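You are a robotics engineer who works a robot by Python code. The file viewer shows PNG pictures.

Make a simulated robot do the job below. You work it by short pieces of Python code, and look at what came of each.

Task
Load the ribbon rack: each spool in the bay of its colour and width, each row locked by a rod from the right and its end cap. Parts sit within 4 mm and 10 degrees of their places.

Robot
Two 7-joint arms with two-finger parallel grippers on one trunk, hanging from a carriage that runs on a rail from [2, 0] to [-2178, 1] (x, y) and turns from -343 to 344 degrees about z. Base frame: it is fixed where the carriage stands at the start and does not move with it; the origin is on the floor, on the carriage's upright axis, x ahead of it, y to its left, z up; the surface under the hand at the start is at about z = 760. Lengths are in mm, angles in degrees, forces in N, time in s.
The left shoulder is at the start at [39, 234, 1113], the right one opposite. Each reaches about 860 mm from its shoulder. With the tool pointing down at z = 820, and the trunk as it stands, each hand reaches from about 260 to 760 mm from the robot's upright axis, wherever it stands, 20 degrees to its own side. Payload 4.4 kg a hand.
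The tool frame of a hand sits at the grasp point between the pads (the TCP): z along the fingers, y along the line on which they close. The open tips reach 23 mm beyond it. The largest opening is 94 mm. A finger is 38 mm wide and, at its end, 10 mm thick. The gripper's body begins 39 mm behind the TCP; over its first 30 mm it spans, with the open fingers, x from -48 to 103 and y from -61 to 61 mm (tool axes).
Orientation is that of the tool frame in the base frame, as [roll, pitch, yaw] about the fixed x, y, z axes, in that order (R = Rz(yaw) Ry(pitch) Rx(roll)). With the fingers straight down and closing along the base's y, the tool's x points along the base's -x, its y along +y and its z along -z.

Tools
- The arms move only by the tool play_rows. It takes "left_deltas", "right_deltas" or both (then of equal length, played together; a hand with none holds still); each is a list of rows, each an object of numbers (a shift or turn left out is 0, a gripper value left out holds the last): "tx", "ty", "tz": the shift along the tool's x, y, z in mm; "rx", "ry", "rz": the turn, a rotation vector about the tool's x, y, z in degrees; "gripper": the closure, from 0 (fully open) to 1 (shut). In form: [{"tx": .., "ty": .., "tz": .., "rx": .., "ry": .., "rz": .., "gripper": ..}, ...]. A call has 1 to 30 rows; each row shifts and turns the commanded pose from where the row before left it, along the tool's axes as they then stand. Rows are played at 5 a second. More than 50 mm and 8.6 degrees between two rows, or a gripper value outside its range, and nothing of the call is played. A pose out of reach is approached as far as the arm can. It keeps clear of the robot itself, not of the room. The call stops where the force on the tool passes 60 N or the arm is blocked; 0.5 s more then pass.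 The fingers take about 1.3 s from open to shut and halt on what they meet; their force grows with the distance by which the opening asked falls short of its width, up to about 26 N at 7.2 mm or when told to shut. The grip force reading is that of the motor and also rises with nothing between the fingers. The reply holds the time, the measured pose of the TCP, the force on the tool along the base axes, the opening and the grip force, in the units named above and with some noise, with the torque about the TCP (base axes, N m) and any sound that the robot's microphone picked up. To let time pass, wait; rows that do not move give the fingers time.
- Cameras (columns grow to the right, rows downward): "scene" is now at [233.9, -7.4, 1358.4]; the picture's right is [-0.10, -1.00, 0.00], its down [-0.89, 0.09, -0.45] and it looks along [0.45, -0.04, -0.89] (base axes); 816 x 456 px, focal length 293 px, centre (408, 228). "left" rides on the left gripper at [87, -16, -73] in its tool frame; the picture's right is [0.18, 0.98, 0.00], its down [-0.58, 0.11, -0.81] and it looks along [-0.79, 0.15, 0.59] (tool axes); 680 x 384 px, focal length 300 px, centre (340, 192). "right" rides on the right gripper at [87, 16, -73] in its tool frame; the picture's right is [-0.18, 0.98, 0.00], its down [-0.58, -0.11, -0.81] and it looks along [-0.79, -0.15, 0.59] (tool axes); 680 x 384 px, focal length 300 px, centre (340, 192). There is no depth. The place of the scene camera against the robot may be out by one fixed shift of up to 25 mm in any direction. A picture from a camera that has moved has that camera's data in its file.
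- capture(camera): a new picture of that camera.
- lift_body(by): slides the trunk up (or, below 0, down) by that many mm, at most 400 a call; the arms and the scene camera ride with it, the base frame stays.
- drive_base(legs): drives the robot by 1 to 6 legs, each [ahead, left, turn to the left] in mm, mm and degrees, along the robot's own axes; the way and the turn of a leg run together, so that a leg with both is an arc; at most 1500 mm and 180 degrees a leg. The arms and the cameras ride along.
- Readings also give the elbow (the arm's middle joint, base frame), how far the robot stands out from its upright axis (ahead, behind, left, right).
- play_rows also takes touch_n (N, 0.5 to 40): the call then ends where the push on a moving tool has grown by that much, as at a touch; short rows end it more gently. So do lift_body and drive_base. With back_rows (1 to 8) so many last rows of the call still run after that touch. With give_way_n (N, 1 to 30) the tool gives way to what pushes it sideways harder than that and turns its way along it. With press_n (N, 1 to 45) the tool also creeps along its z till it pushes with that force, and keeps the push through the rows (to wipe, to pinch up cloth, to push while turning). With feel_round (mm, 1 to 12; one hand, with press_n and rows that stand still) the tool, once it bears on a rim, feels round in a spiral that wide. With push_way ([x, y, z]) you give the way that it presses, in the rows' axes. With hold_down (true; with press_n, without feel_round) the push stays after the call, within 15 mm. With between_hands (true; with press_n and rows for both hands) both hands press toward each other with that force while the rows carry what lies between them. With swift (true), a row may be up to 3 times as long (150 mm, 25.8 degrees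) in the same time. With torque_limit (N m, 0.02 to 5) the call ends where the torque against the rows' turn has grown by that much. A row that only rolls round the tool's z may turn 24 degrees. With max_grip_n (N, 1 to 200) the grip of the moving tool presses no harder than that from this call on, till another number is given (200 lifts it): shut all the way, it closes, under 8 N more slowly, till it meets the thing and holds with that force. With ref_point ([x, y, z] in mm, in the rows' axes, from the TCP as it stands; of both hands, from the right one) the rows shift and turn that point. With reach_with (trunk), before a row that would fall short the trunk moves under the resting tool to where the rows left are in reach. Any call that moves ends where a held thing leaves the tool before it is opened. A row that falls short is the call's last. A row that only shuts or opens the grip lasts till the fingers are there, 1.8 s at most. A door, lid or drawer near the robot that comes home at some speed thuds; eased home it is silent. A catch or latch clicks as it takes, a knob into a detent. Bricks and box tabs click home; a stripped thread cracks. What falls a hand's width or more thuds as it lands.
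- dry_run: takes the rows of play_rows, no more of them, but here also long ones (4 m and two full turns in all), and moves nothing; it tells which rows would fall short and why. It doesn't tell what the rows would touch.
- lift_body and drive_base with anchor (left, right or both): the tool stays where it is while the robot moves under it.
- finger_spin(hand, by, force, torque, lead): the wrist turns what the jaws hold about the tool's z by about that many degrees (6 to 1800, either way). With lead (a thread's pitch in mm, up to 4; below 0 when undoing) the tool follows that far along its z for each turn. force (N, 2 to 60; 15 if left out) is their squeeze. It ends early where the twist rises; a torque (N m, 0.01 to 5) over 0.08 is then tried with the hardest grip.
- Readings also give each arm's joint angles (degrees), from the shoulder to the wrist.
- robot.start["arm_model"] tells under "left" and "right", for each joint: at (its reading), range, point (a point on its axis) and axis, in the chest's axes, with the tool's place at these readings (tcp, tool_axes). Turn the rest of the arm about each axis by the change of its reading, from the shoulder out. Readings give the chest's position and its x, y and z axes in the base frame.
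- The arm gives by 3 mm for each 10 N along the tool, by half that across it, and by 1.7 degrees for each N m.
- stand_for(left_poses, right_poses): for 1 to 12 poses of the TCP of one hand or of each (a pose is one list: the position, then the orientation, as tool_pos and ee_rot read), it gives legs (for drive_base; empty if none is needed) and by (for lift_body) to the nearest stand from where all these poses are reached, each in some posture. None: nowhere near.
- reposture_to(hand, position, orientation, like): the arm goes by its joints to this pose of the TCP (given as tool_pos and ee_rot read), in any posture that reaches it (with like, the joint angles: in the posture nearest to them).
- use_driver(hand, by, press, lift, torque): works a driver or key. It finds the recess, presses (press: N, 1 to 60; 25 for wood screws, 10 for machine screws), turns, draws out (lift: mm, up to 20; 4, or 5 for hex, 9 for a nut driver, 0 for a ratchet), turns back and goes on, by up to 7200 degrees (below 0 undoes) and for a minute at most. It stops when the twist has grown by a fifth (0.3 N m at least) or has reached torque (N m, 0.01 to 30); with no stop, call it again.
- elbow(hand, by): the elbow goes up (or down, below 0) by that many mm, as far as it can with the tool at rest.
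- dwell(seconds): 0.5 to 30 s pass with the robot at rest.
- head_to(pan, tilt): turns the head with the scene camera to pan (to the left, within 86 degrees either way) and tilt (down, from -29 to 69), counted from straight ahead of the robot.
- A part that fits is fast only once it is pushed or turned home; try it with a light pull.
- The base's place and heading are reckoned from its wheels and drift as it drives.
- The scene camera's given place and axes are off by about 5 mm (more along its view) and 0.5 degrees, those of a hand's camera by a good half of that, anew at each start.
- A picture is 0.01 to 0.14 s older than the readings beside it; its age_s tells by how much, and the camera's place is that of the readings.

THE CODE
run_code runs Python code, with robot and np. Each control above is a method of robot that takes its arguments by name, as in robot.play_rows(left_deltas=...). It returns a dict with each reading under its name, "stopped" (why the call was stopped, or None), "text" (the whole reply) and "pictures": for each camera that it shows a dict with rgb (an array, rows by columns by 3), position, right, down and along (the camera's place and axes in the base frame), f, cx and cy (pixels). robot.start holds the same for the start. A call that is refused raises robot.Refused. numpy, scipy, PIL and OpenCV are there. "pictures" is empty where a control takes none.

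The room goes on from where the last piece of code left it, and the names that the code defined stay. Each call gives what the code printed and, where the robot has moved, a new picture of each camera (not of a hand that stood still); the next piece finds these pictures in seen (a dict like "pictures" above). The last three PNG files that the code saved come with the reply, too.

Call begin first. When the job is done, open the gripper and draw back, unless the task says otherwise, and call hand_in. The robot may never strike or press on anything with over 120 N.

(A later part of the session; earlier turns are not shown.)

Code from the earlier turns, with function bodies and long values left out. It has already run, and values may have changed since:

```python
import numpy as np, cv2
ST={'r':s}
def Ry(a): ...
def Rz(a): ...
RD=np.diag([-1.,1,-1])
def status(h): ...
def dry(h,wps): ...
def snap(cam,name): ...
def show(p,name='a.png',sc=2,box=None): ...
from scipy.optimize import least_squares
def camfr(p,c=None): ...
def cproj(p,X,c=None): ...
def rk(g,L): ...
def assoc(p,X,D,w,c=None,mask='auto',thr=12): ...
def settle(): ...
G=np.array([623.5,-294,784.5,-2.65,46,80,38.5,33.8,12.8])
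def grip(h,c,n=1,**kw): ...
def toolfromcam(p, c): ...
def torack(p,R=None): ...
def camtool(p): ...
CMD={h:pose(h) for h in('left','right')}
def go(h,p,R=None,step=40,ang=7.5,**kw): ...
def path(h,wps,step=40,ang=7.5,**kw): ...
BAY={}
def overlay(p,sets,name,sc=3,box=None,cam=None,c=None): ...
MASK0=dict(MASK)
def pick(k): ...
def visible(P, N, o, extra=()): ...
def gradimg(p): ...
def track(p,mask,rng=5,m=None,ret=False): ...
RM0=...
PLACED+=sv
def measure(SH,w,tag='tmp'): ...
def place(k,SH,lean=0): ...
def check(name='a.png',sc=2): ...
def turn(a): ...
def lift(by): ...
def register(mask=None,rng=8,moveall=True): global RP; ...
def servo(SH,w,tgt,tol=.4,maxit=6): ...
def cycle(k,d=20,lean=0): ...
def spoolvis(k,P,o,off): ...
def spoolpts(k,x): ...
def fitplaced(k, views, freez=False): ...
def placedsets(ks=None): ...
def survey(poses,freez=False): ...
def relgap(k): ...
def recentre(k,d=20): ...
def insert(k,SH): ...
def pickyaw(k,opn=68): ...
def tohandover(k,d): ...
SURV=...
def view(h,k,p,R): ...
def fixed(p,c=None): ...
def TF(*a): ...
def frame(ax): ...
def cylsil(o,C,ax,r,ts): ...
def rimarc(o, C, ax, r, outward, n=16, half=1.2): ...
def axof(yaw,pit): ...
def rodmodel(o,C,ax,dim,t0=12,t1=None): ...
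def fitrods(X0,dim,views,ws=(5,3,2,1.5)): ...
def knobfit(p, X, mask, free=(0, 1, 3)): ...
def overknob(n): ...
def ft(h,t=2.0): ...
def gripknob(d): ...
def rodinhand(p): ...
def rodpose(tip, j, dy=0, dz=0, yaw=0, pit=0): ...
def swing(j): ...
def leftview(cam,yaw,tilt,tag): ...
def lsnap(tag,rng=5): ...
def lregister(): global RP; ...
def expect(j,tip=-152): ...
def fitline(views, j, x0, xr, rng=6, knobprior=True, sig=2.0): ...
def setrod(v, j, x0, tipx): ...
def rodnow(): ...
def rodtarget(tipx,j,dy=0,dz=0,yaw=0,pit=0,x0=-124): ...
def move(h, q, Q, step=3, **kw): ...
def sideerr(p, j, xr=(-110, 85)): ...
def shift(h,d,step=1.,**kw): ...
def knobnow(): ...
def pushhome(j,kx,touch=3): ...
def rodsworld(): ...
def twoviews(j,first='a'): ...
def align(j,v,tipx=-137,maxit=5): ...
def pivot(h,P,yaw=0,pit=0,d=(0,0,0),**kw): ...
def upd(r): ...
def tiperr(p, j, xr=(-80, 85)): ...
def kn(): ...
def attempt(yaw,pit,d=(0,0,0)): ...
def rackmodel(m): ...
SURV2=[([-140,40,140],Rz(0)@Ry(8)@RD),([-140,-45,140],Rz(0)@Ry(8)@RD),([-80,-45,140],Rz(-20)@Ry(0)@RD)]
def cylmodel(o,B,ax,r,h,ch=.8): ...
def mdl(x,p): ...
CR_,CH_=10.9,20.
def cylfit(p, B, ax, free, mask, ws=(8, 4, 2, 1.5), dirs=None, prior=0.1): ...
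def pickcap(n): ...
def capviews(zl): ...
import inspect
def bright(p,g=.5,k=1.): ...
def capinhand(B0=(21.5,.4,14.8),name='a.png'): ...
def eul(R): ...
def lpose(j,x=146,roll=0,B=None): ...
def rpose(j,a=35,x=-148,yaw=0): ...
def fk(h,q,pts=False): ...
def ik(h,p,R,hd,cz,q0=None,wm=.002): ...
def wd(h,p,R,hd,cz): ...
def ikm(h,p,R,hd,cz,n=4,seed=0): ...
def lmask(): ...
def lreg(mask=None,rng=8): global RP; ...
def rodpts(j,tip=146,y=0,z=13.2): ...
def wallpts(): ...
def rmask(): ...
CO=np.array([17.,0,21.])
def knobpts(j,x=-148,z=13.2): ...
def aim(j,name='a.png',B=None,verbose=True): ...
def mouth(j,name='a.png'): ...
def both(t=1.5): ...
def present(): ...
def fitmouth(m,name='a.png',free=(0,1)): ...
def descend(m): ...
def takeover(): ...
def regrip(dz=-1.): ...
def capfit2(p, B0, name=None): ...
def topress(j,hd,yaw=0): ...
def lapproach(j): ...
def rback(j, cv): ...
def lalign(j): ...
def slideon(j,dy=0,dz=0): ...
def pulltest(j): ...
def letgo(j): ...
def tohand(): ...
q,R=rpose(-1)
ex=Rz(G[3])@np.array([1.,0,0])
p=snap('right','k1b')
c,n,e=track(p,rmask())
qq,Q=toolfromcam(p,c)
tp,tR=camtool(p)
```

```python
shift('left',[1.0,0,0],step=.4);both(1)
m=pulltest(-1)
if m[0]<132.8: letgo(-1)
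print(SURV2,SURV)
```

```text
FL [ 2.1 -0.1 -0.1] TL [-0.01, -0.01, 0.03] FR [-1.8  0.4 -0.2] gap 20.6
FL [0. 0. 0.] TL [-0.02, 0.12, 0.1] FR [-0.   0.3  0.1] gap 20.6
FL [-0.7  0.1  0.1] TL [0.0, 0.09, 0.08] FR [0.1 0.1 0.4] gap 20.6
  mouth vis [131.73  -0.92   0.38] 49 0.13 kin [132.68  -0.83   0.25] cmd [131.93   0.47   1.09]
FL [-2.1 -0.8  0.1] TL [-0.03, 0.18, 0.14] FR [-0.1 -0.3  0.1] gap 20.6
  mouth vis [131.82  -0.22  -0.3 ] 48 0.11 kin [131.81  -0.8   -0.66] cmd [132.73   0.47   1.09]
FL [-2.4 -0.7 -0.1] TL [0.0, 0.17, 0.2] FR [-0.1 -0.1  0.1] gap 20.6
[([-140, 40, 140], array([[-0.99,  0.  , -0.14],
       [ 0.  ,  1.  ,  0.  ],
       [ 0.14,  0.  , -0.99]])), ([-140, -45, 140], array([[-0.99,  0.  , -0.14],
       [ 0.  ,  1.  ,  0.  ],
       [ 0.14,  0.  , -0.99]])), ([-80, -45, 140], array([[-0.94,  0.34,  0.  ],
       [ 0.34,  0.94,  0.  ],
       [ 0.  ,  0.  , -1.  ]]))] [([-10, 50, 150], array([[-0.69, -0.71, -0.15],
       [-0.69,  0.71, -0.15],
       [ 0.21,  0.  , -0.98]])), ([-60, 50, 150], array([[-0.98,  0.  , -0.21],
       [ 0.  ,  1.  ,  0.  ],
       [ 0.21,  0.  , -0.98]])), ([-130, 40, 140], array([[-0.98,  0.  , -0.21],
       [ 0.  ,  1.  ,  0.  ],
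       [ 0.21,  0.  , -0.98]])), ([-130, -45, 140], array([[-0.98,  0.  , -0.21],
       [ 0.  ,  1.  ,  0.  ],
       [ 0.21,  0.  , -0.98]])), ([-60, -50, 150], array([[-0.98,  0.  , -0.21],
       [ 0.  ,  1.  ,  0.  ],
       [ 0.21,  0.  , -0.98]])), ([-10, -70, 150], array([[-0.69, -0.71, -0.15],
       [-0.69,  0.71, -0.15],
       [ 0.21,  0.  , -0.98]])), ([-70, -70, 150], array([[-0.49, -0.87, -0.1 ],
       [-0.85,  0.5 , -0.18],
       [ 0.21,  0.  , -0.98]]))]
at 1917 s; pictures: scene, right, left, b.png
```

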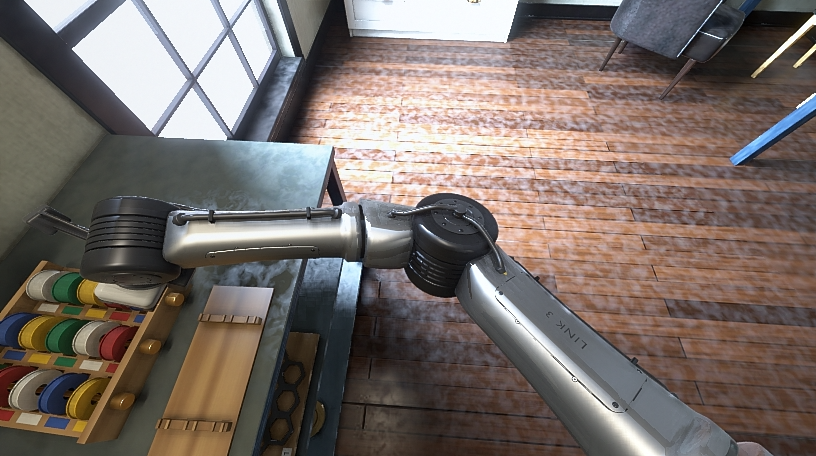

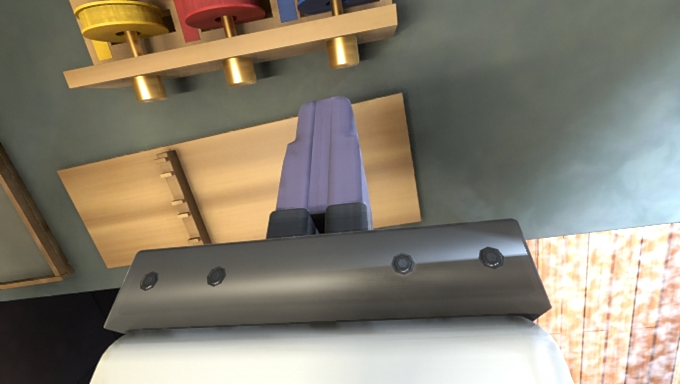

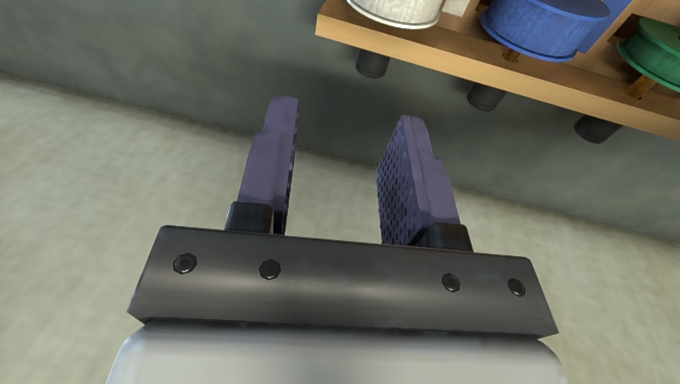

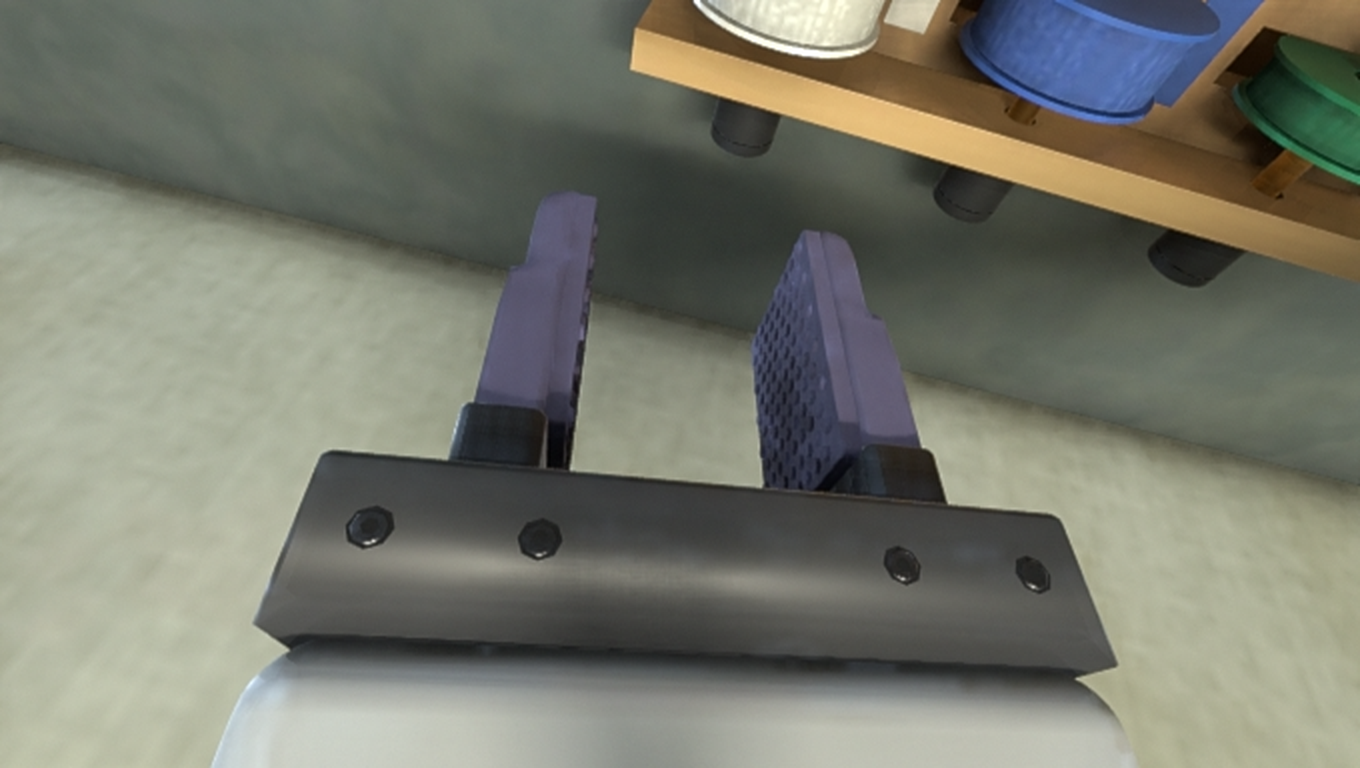

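```python
dh=ST['r']['robot x, y, heading'][2]+56
path('right',[(Rz(dh)@[330,-400,960],Rz(dh)@CMD['right'][1])]);grip('right',0);grip('left',0,2);settle()
V=[]
poses=[([-20,-40,150],Ry(12)@RD),([-20,50,150],Ry(12)@RD),([-110,40,140],Ry(12)@RD),([-110,-45,140],Ry(12)@RD),([-60,20,150],Rz(-45)@Ry(12)@RD),([0,50,150],Rz(-90)@Ry(12)@RD),([70,50,150],Rz(-90)@Ry(12)@RD)]
for q,R in poses:
    t=dry('left',[(rk(G,q),Rz(G[3])@R)])
    if not t.startswith('every'): print('skip',q,t[:150]);continue
    r=go('left',rk(G,q),Rz(G[3])@R);settle();p=snap('left','fv%d'%len(V));c,n,e=track(p,MASK0['left']);print('view',q,n,round(e,2));V.append((p,c,MASK0['left']))
for k in PLACED:
    f=fitplaced(k,V,True)
    if f: print(k,BAY[k],f[0],f[1],round(f[2],2))
show(V[2][0],'a.png',2);show(V[-2][0],'b.png',2);show(V[-1][0],'c.png',2)
```

```text
view [-20, -40, 150] 239 0.16
view [-20, 50, 150] 224 0.15
view [-110, 40, 140] 277 0.14
view [-110, -45, 140] 246 0.14
view [-60, 20, 150] 301 0.13
view [0, 50, 150] 240 0.15
view [70, 50, 150] 291 0.13
yellow_w (0, -1) [-0.68 -0.85  0.69] 459 0.27
red_w (-1, -1) [-0.45 -0.47  0.17] 298 0.28
green_w (1, -1) [-0.16  0.95 -0.18] 353 0.32
blue_w (-2, -1) [ 0.   -0.38  0.47] 243 0.27
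white_w (2, -1) [0.67 1.78 0.52] 265 0.27
blue_m (2, 0) [ 0.08 -0.26 -0.01] 356 0.3
yellow_m (1, 0) [ 0.76 -0.8   0.36] 469 0.26
red_m (-2, 0) [0.26 0.87 0.34] 365 0.31
green_n (2, 1) [ 0.51  0.56 -0.05] 280 0.27
blue_n (-1, 1) [ 0.37 -1.2   0.19] 428 0.25
green_m (0, 0) [ 0.9  -0.37 -0.4 ] 557 0.27
white_m (-1, 0) [ 0.41 -2.13  0.69] 497 0.27
yellow_n (-2, 1) [0.54 0.45 0.17] 219 0.21
white_n (0, 1) [ 0.26 -1.41  0.5 ] 467 0.29
red_n (1, 1) [ 0.69 -1.24  0.09] 385 0.24
at 1935 s; pictures: scene, right, left, a.png, b.png, c.png
```

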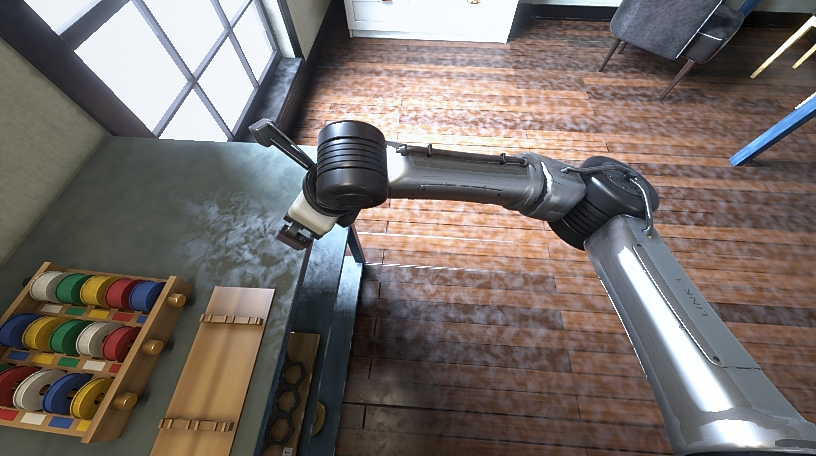

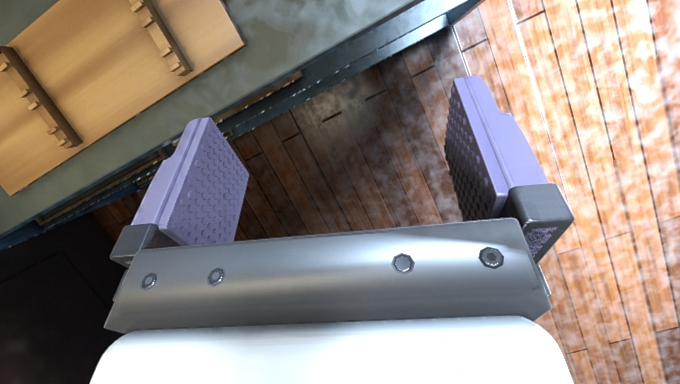

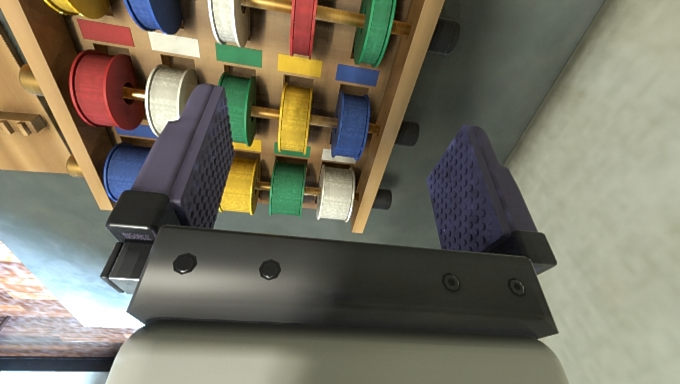

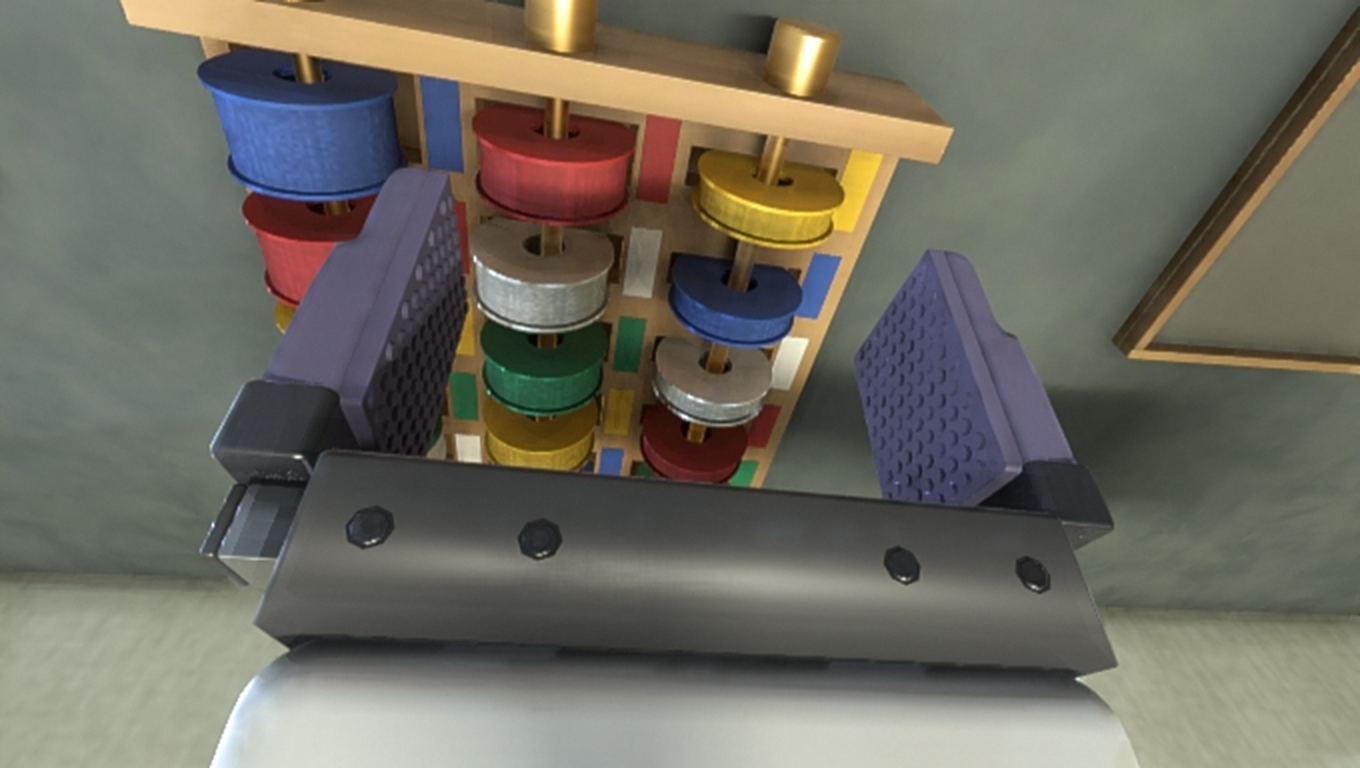

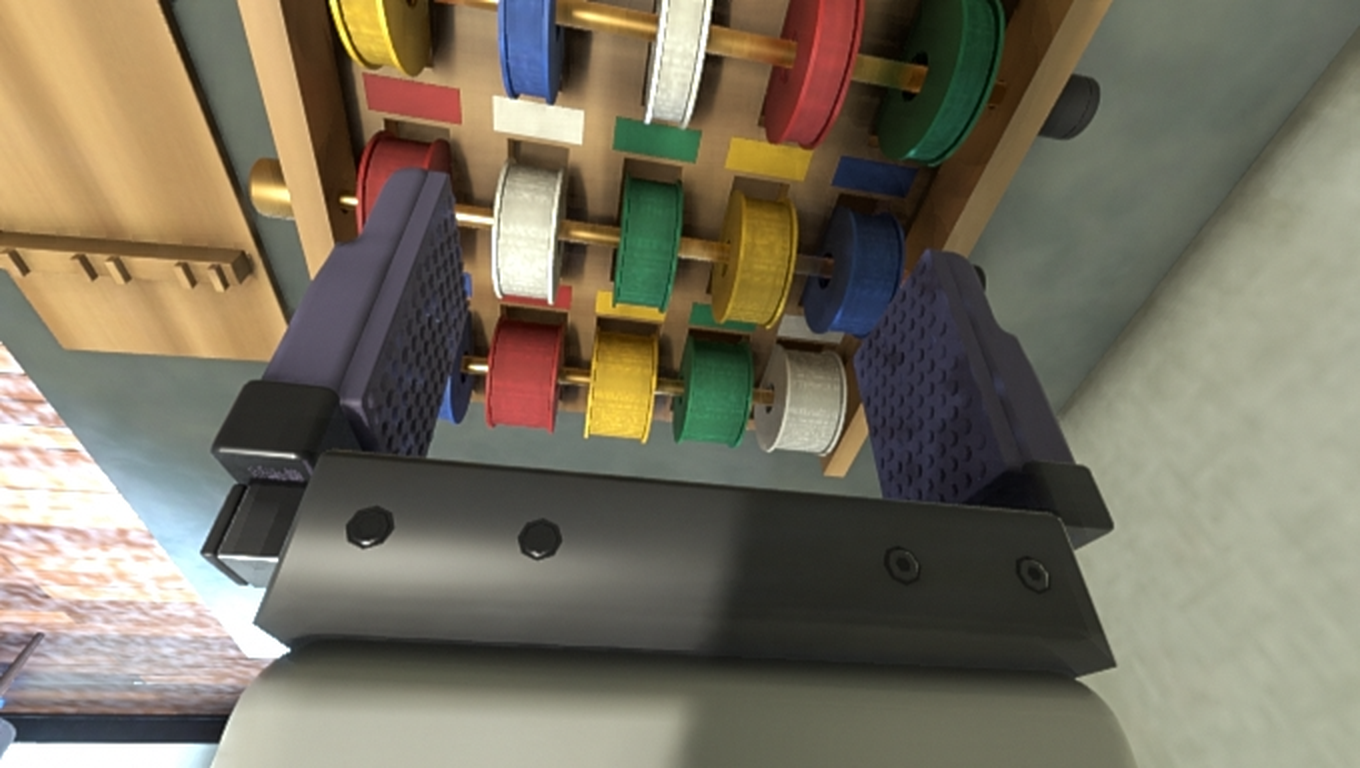

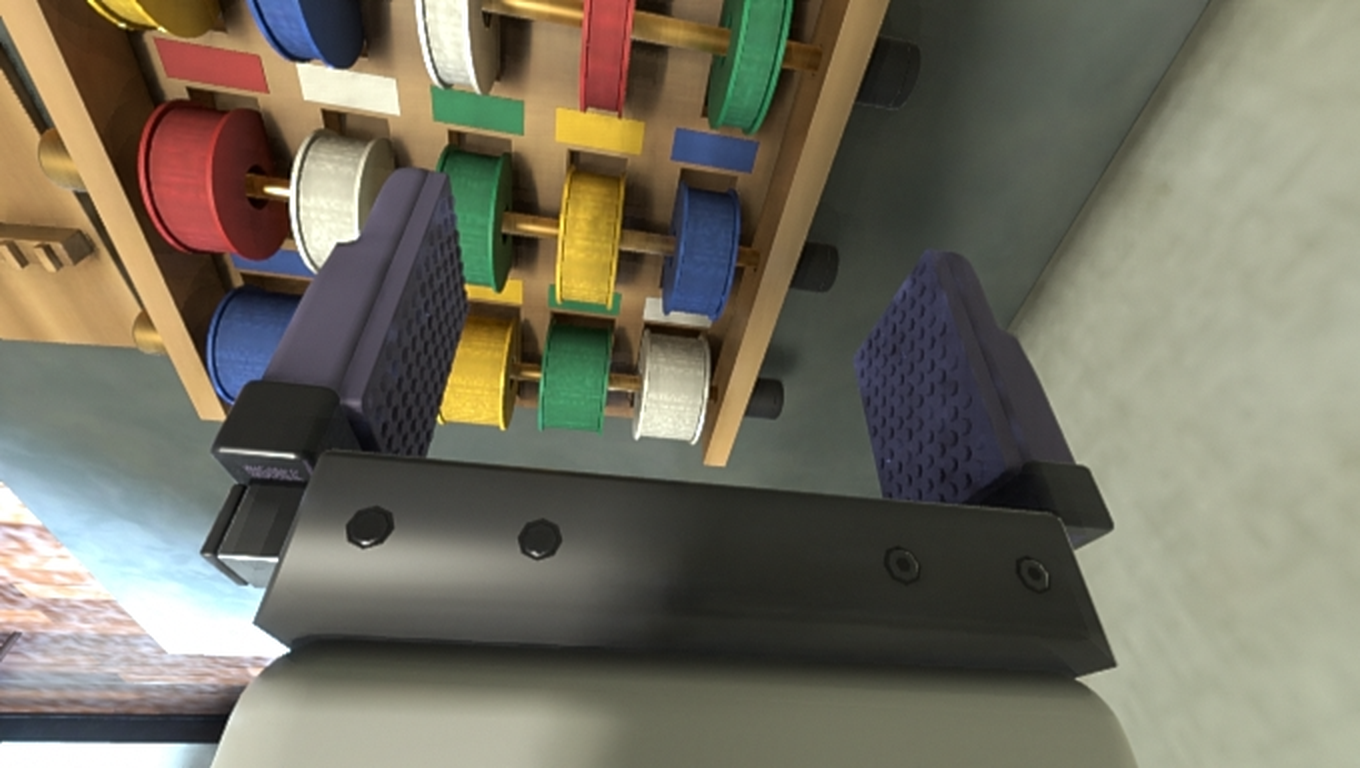

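```python
R=Rz(G[3]-90)@Ry(12)@RD;q=rk(G,[155,75,120])
t=dry('left',[(q,R)]);print(t[:100]);assert t.startswith('every')
go('left',q,R);settle();p=snap('left','fc');c,n,e=track(p,MASK0['left']);print(n,e)
pf=fixed(p,c) if 'c' in inspect.signature(fixed).parameters else p
S=[]
for j in(1,0,-1):
    ex=Rz(G[3])@np.array([1.,0,0]);B=rk(G,[131.8,80*j,13.2]);o=camfr(p,c)[0];v=np.zeros(3);q2=bright(p,.6);q2.pop('fl',None)
    for w in(2.5,1.5,1.2):
        P,D=cylmodel(o,B+Rz(G[3])@v,ex,CR_,CH_);m_,nn,ok=assoc(q2,P,D,w,c,MASK0['left'],thr=4)
        v=least_squares(lambda v:np.r_[((cproj(p,cylmodel(o,B+Rz(G[3])@v,ex,CR_,CH_)[0],c)-m_)*nn).sum(1)[ok],v*[.05,.05,2]],v,loss='soft_l1',f_scale=.5).x
    print(j,'cap mouth',np.round(v+[131.8,0,0],1),ok.sum());S.append(P)
show(bright(p,.7),'a.png',4,(230,0,480,230))
R=Rz(G[3]-90)@Ry(0)@RD;q=rk(G,[15,130,190])
t=dry('left',[(q,R)]);print(t[:100])
if t.startswith('every'): go('left',q,R);settle();p=snap('left','fa');show(p,'b.png',2)
```

```text
every row is in reach
112 0.19234725364366217
1 cap mouth [131.6  -0.2   0.1] 48
0 cap mouth [131.6   0.3   0.1] 48
-1 cap mouth [131.6  -0.2   0. ] 26
every row is in reach
at 1939 s; pictures: scene, left, a.png, b.png
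```

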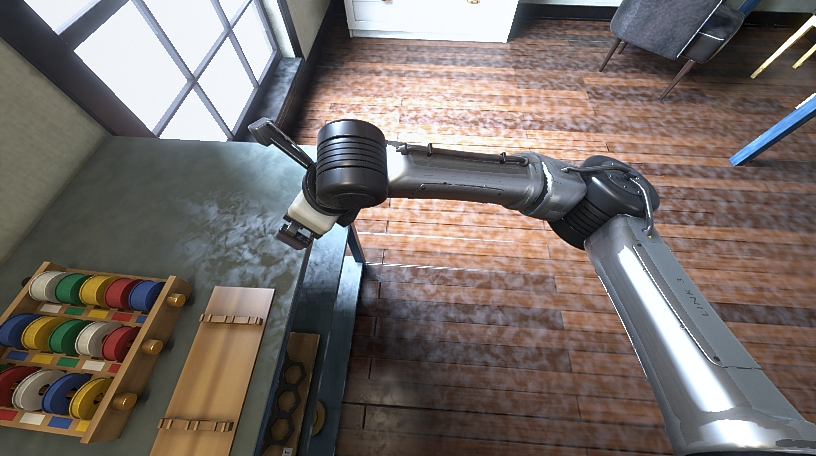

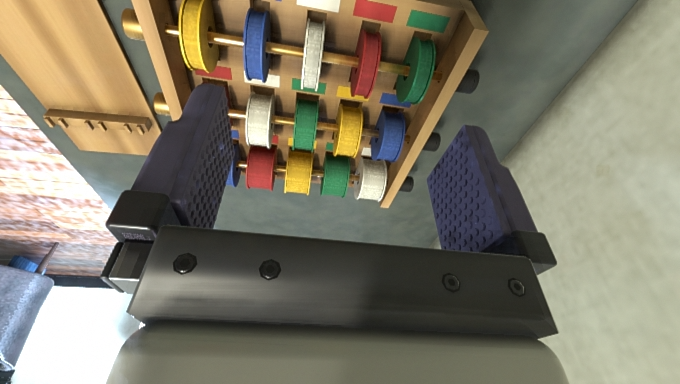

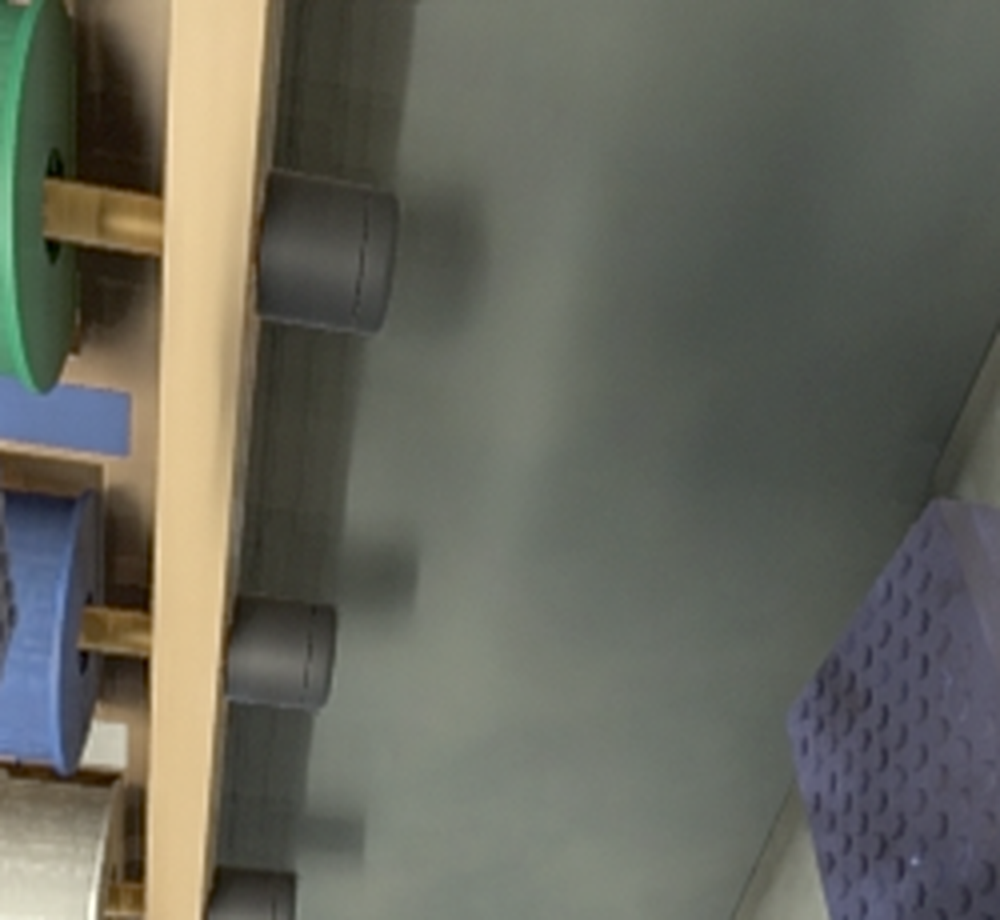

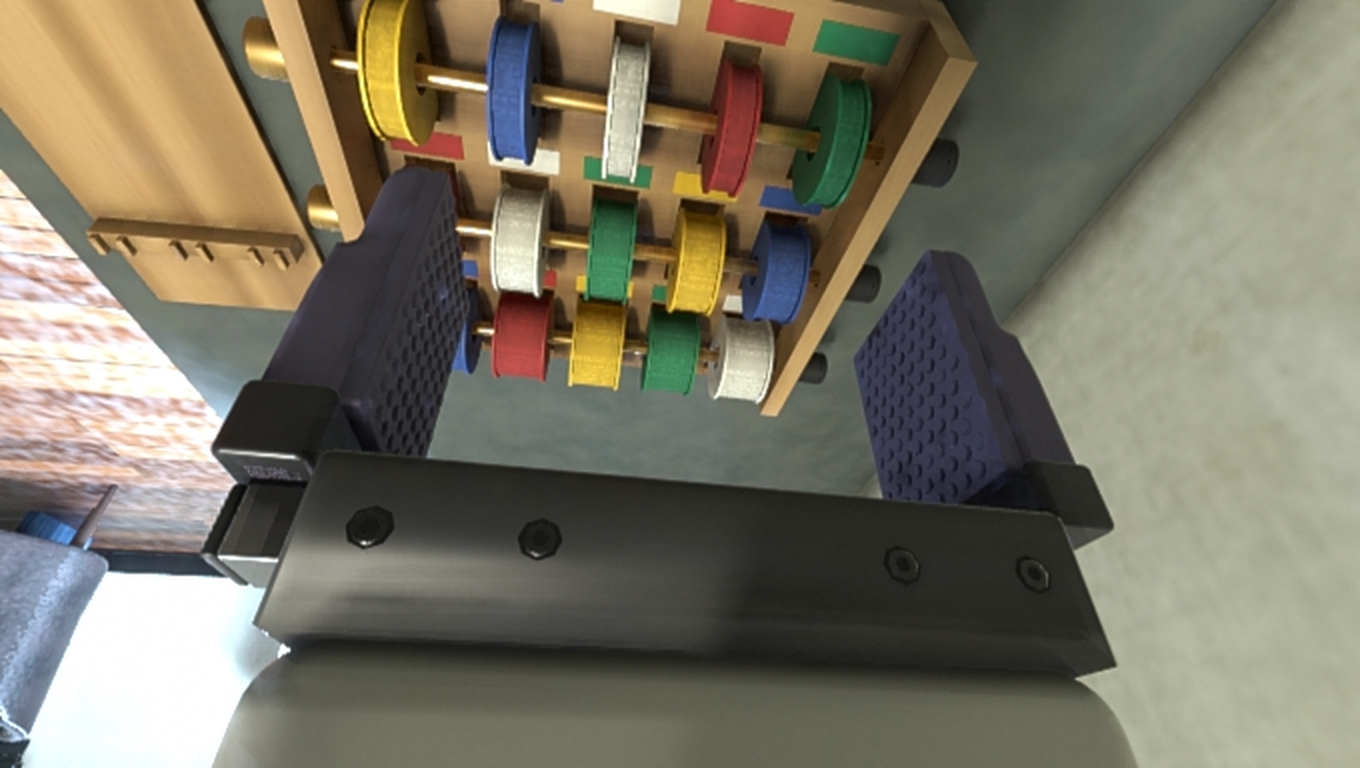

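```python
wp=[([500,-20,990],CMD['left'][1])];t=dry('left',wp);print(t[:100]);assert t.startswith('every')
path('left',wp);lift(150);turn(30)
upd(robot.head_to(pan=5.,tilt=58.));upd(robot.dwell(seconds=3.));status('left');status('right')
p=snap('scene','fin');show(p,'a.png',2)
uv=cproj(p,rk(G,[0,0,10]));u,v=int(uv[0]),int(uv[1]);show(p,'b.png',5,(max(u-110,0),max(v-85,0),u+110,v+85))
```

```text
every row is in reach
chest [-0.7, -1.2, 1212.4]
base [-4.5, -3.6, -41.4] [-0.7, -1.2, 1212.4]
left pos [443.7, 228.6, 1139.3] rot [180.0, 0.0, 116.6] F [0.4, -0.2, 0.0] T [-0.01, 0.0, 0.02] gap 93.9 gf 0.2 
   q [73.2, 122.9, -60.1, 142.9, 107.9, -92.0, 0.6] elb [274.3, 510.0, 1280.9] t 1950.4
right pos [419.8, -305.1, 1107.4] rot [179.9, -35.2, 12.1] F [1.1, 0.0, 0.1] T [0.0, 0.0, 0.01] gap 93.7 gf 0.0 
   q [77.5, 19.5, -70.4, 106.3, 65.2, -77.2, -150.5] elb [77.5, -509.0, 1145.0] t 1950.4
at 1950 s; pictures: scene, right, left, a.png, b.png
```

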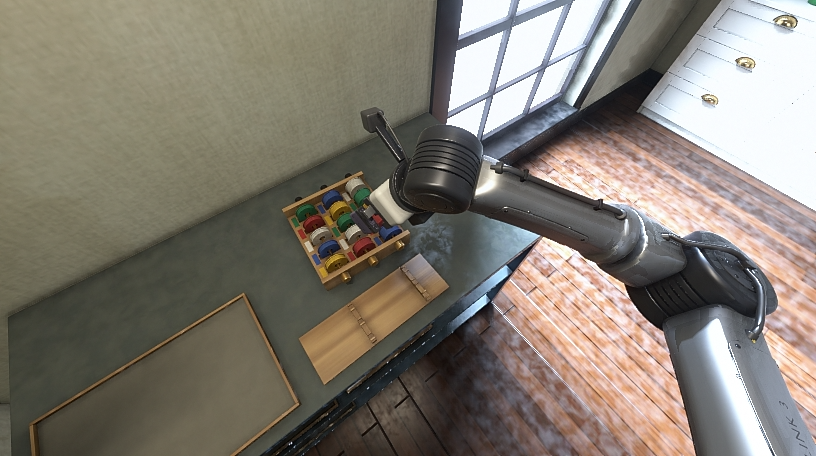

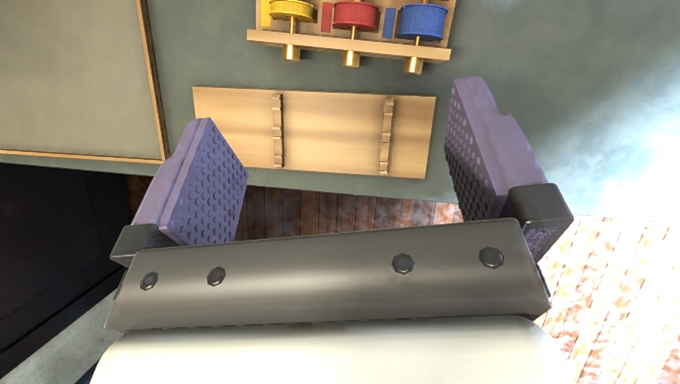

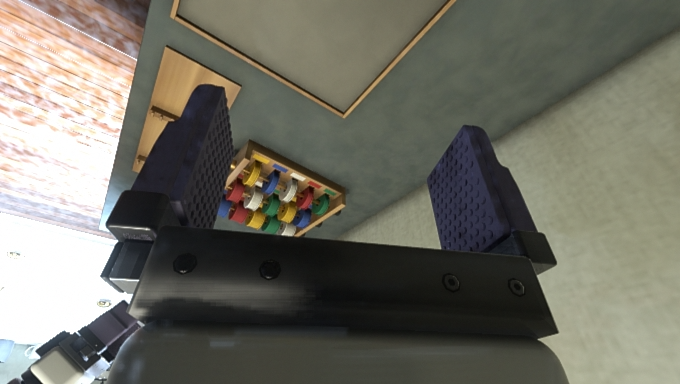

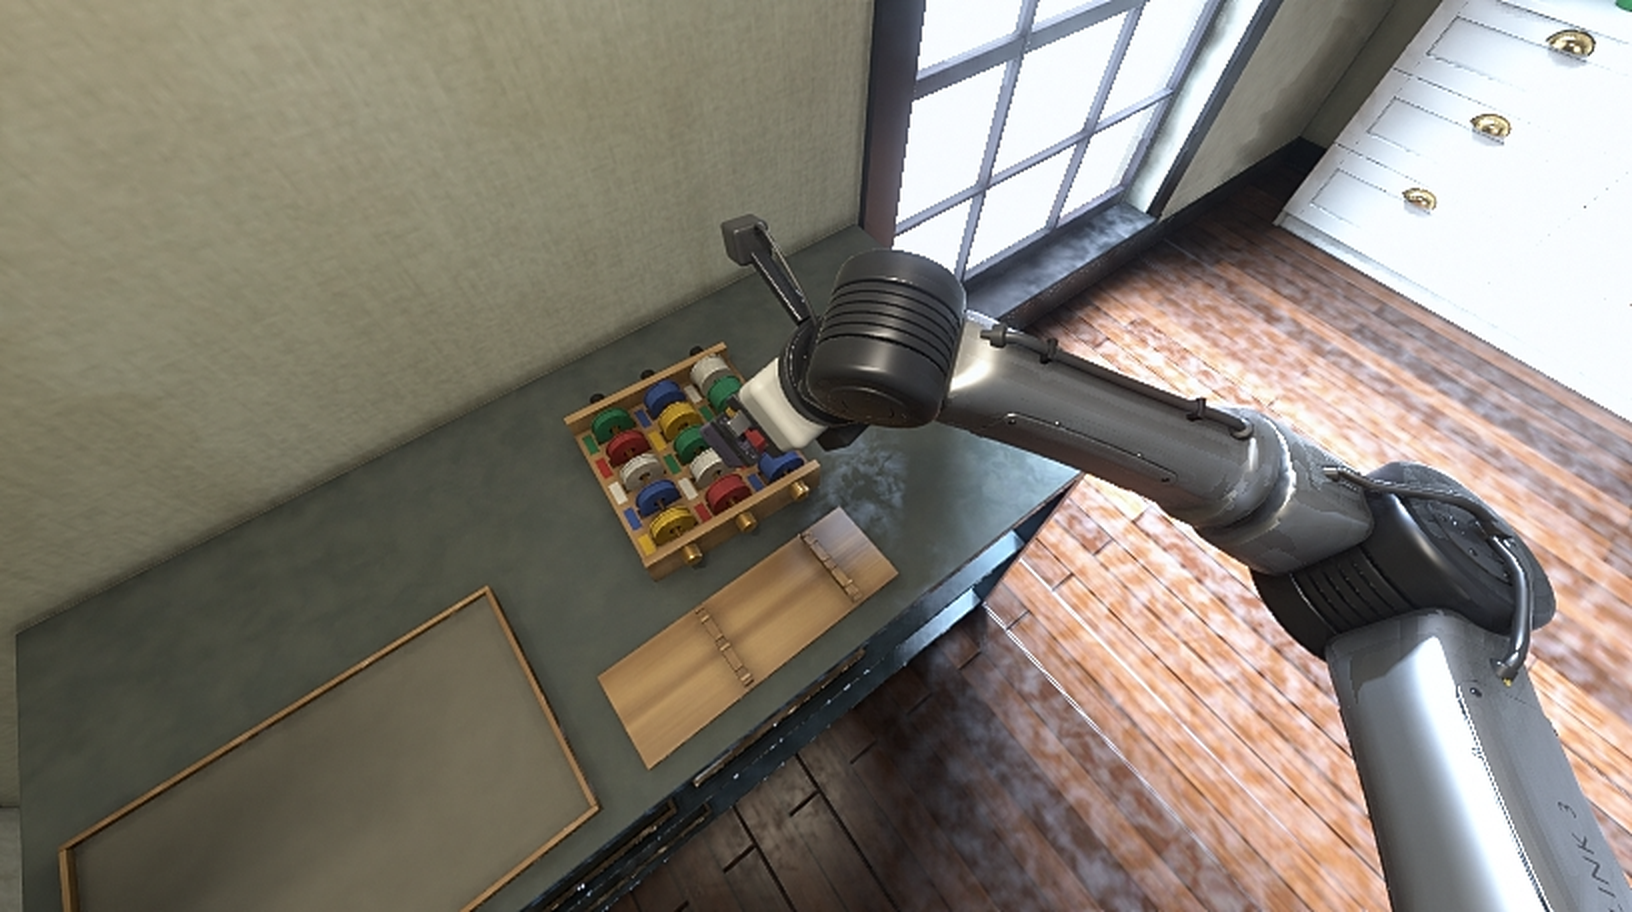

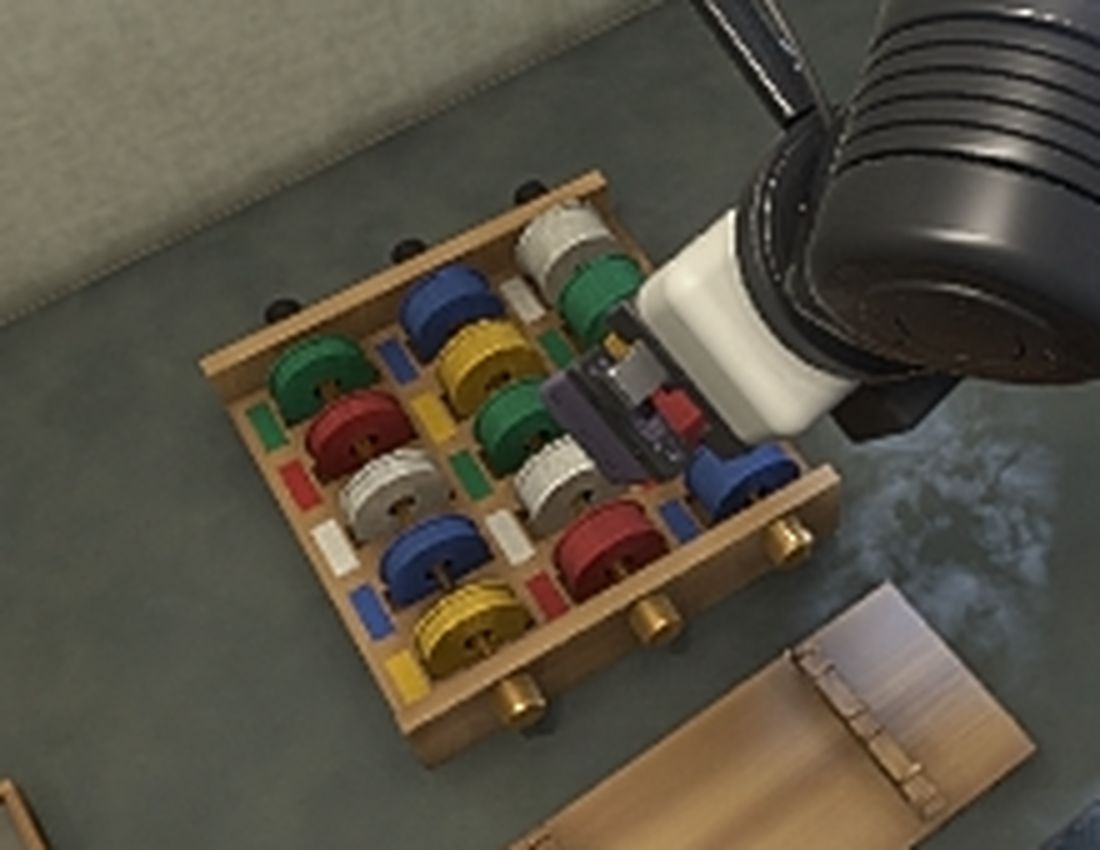

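Request:
hand_in()

```text
Handed in.
```

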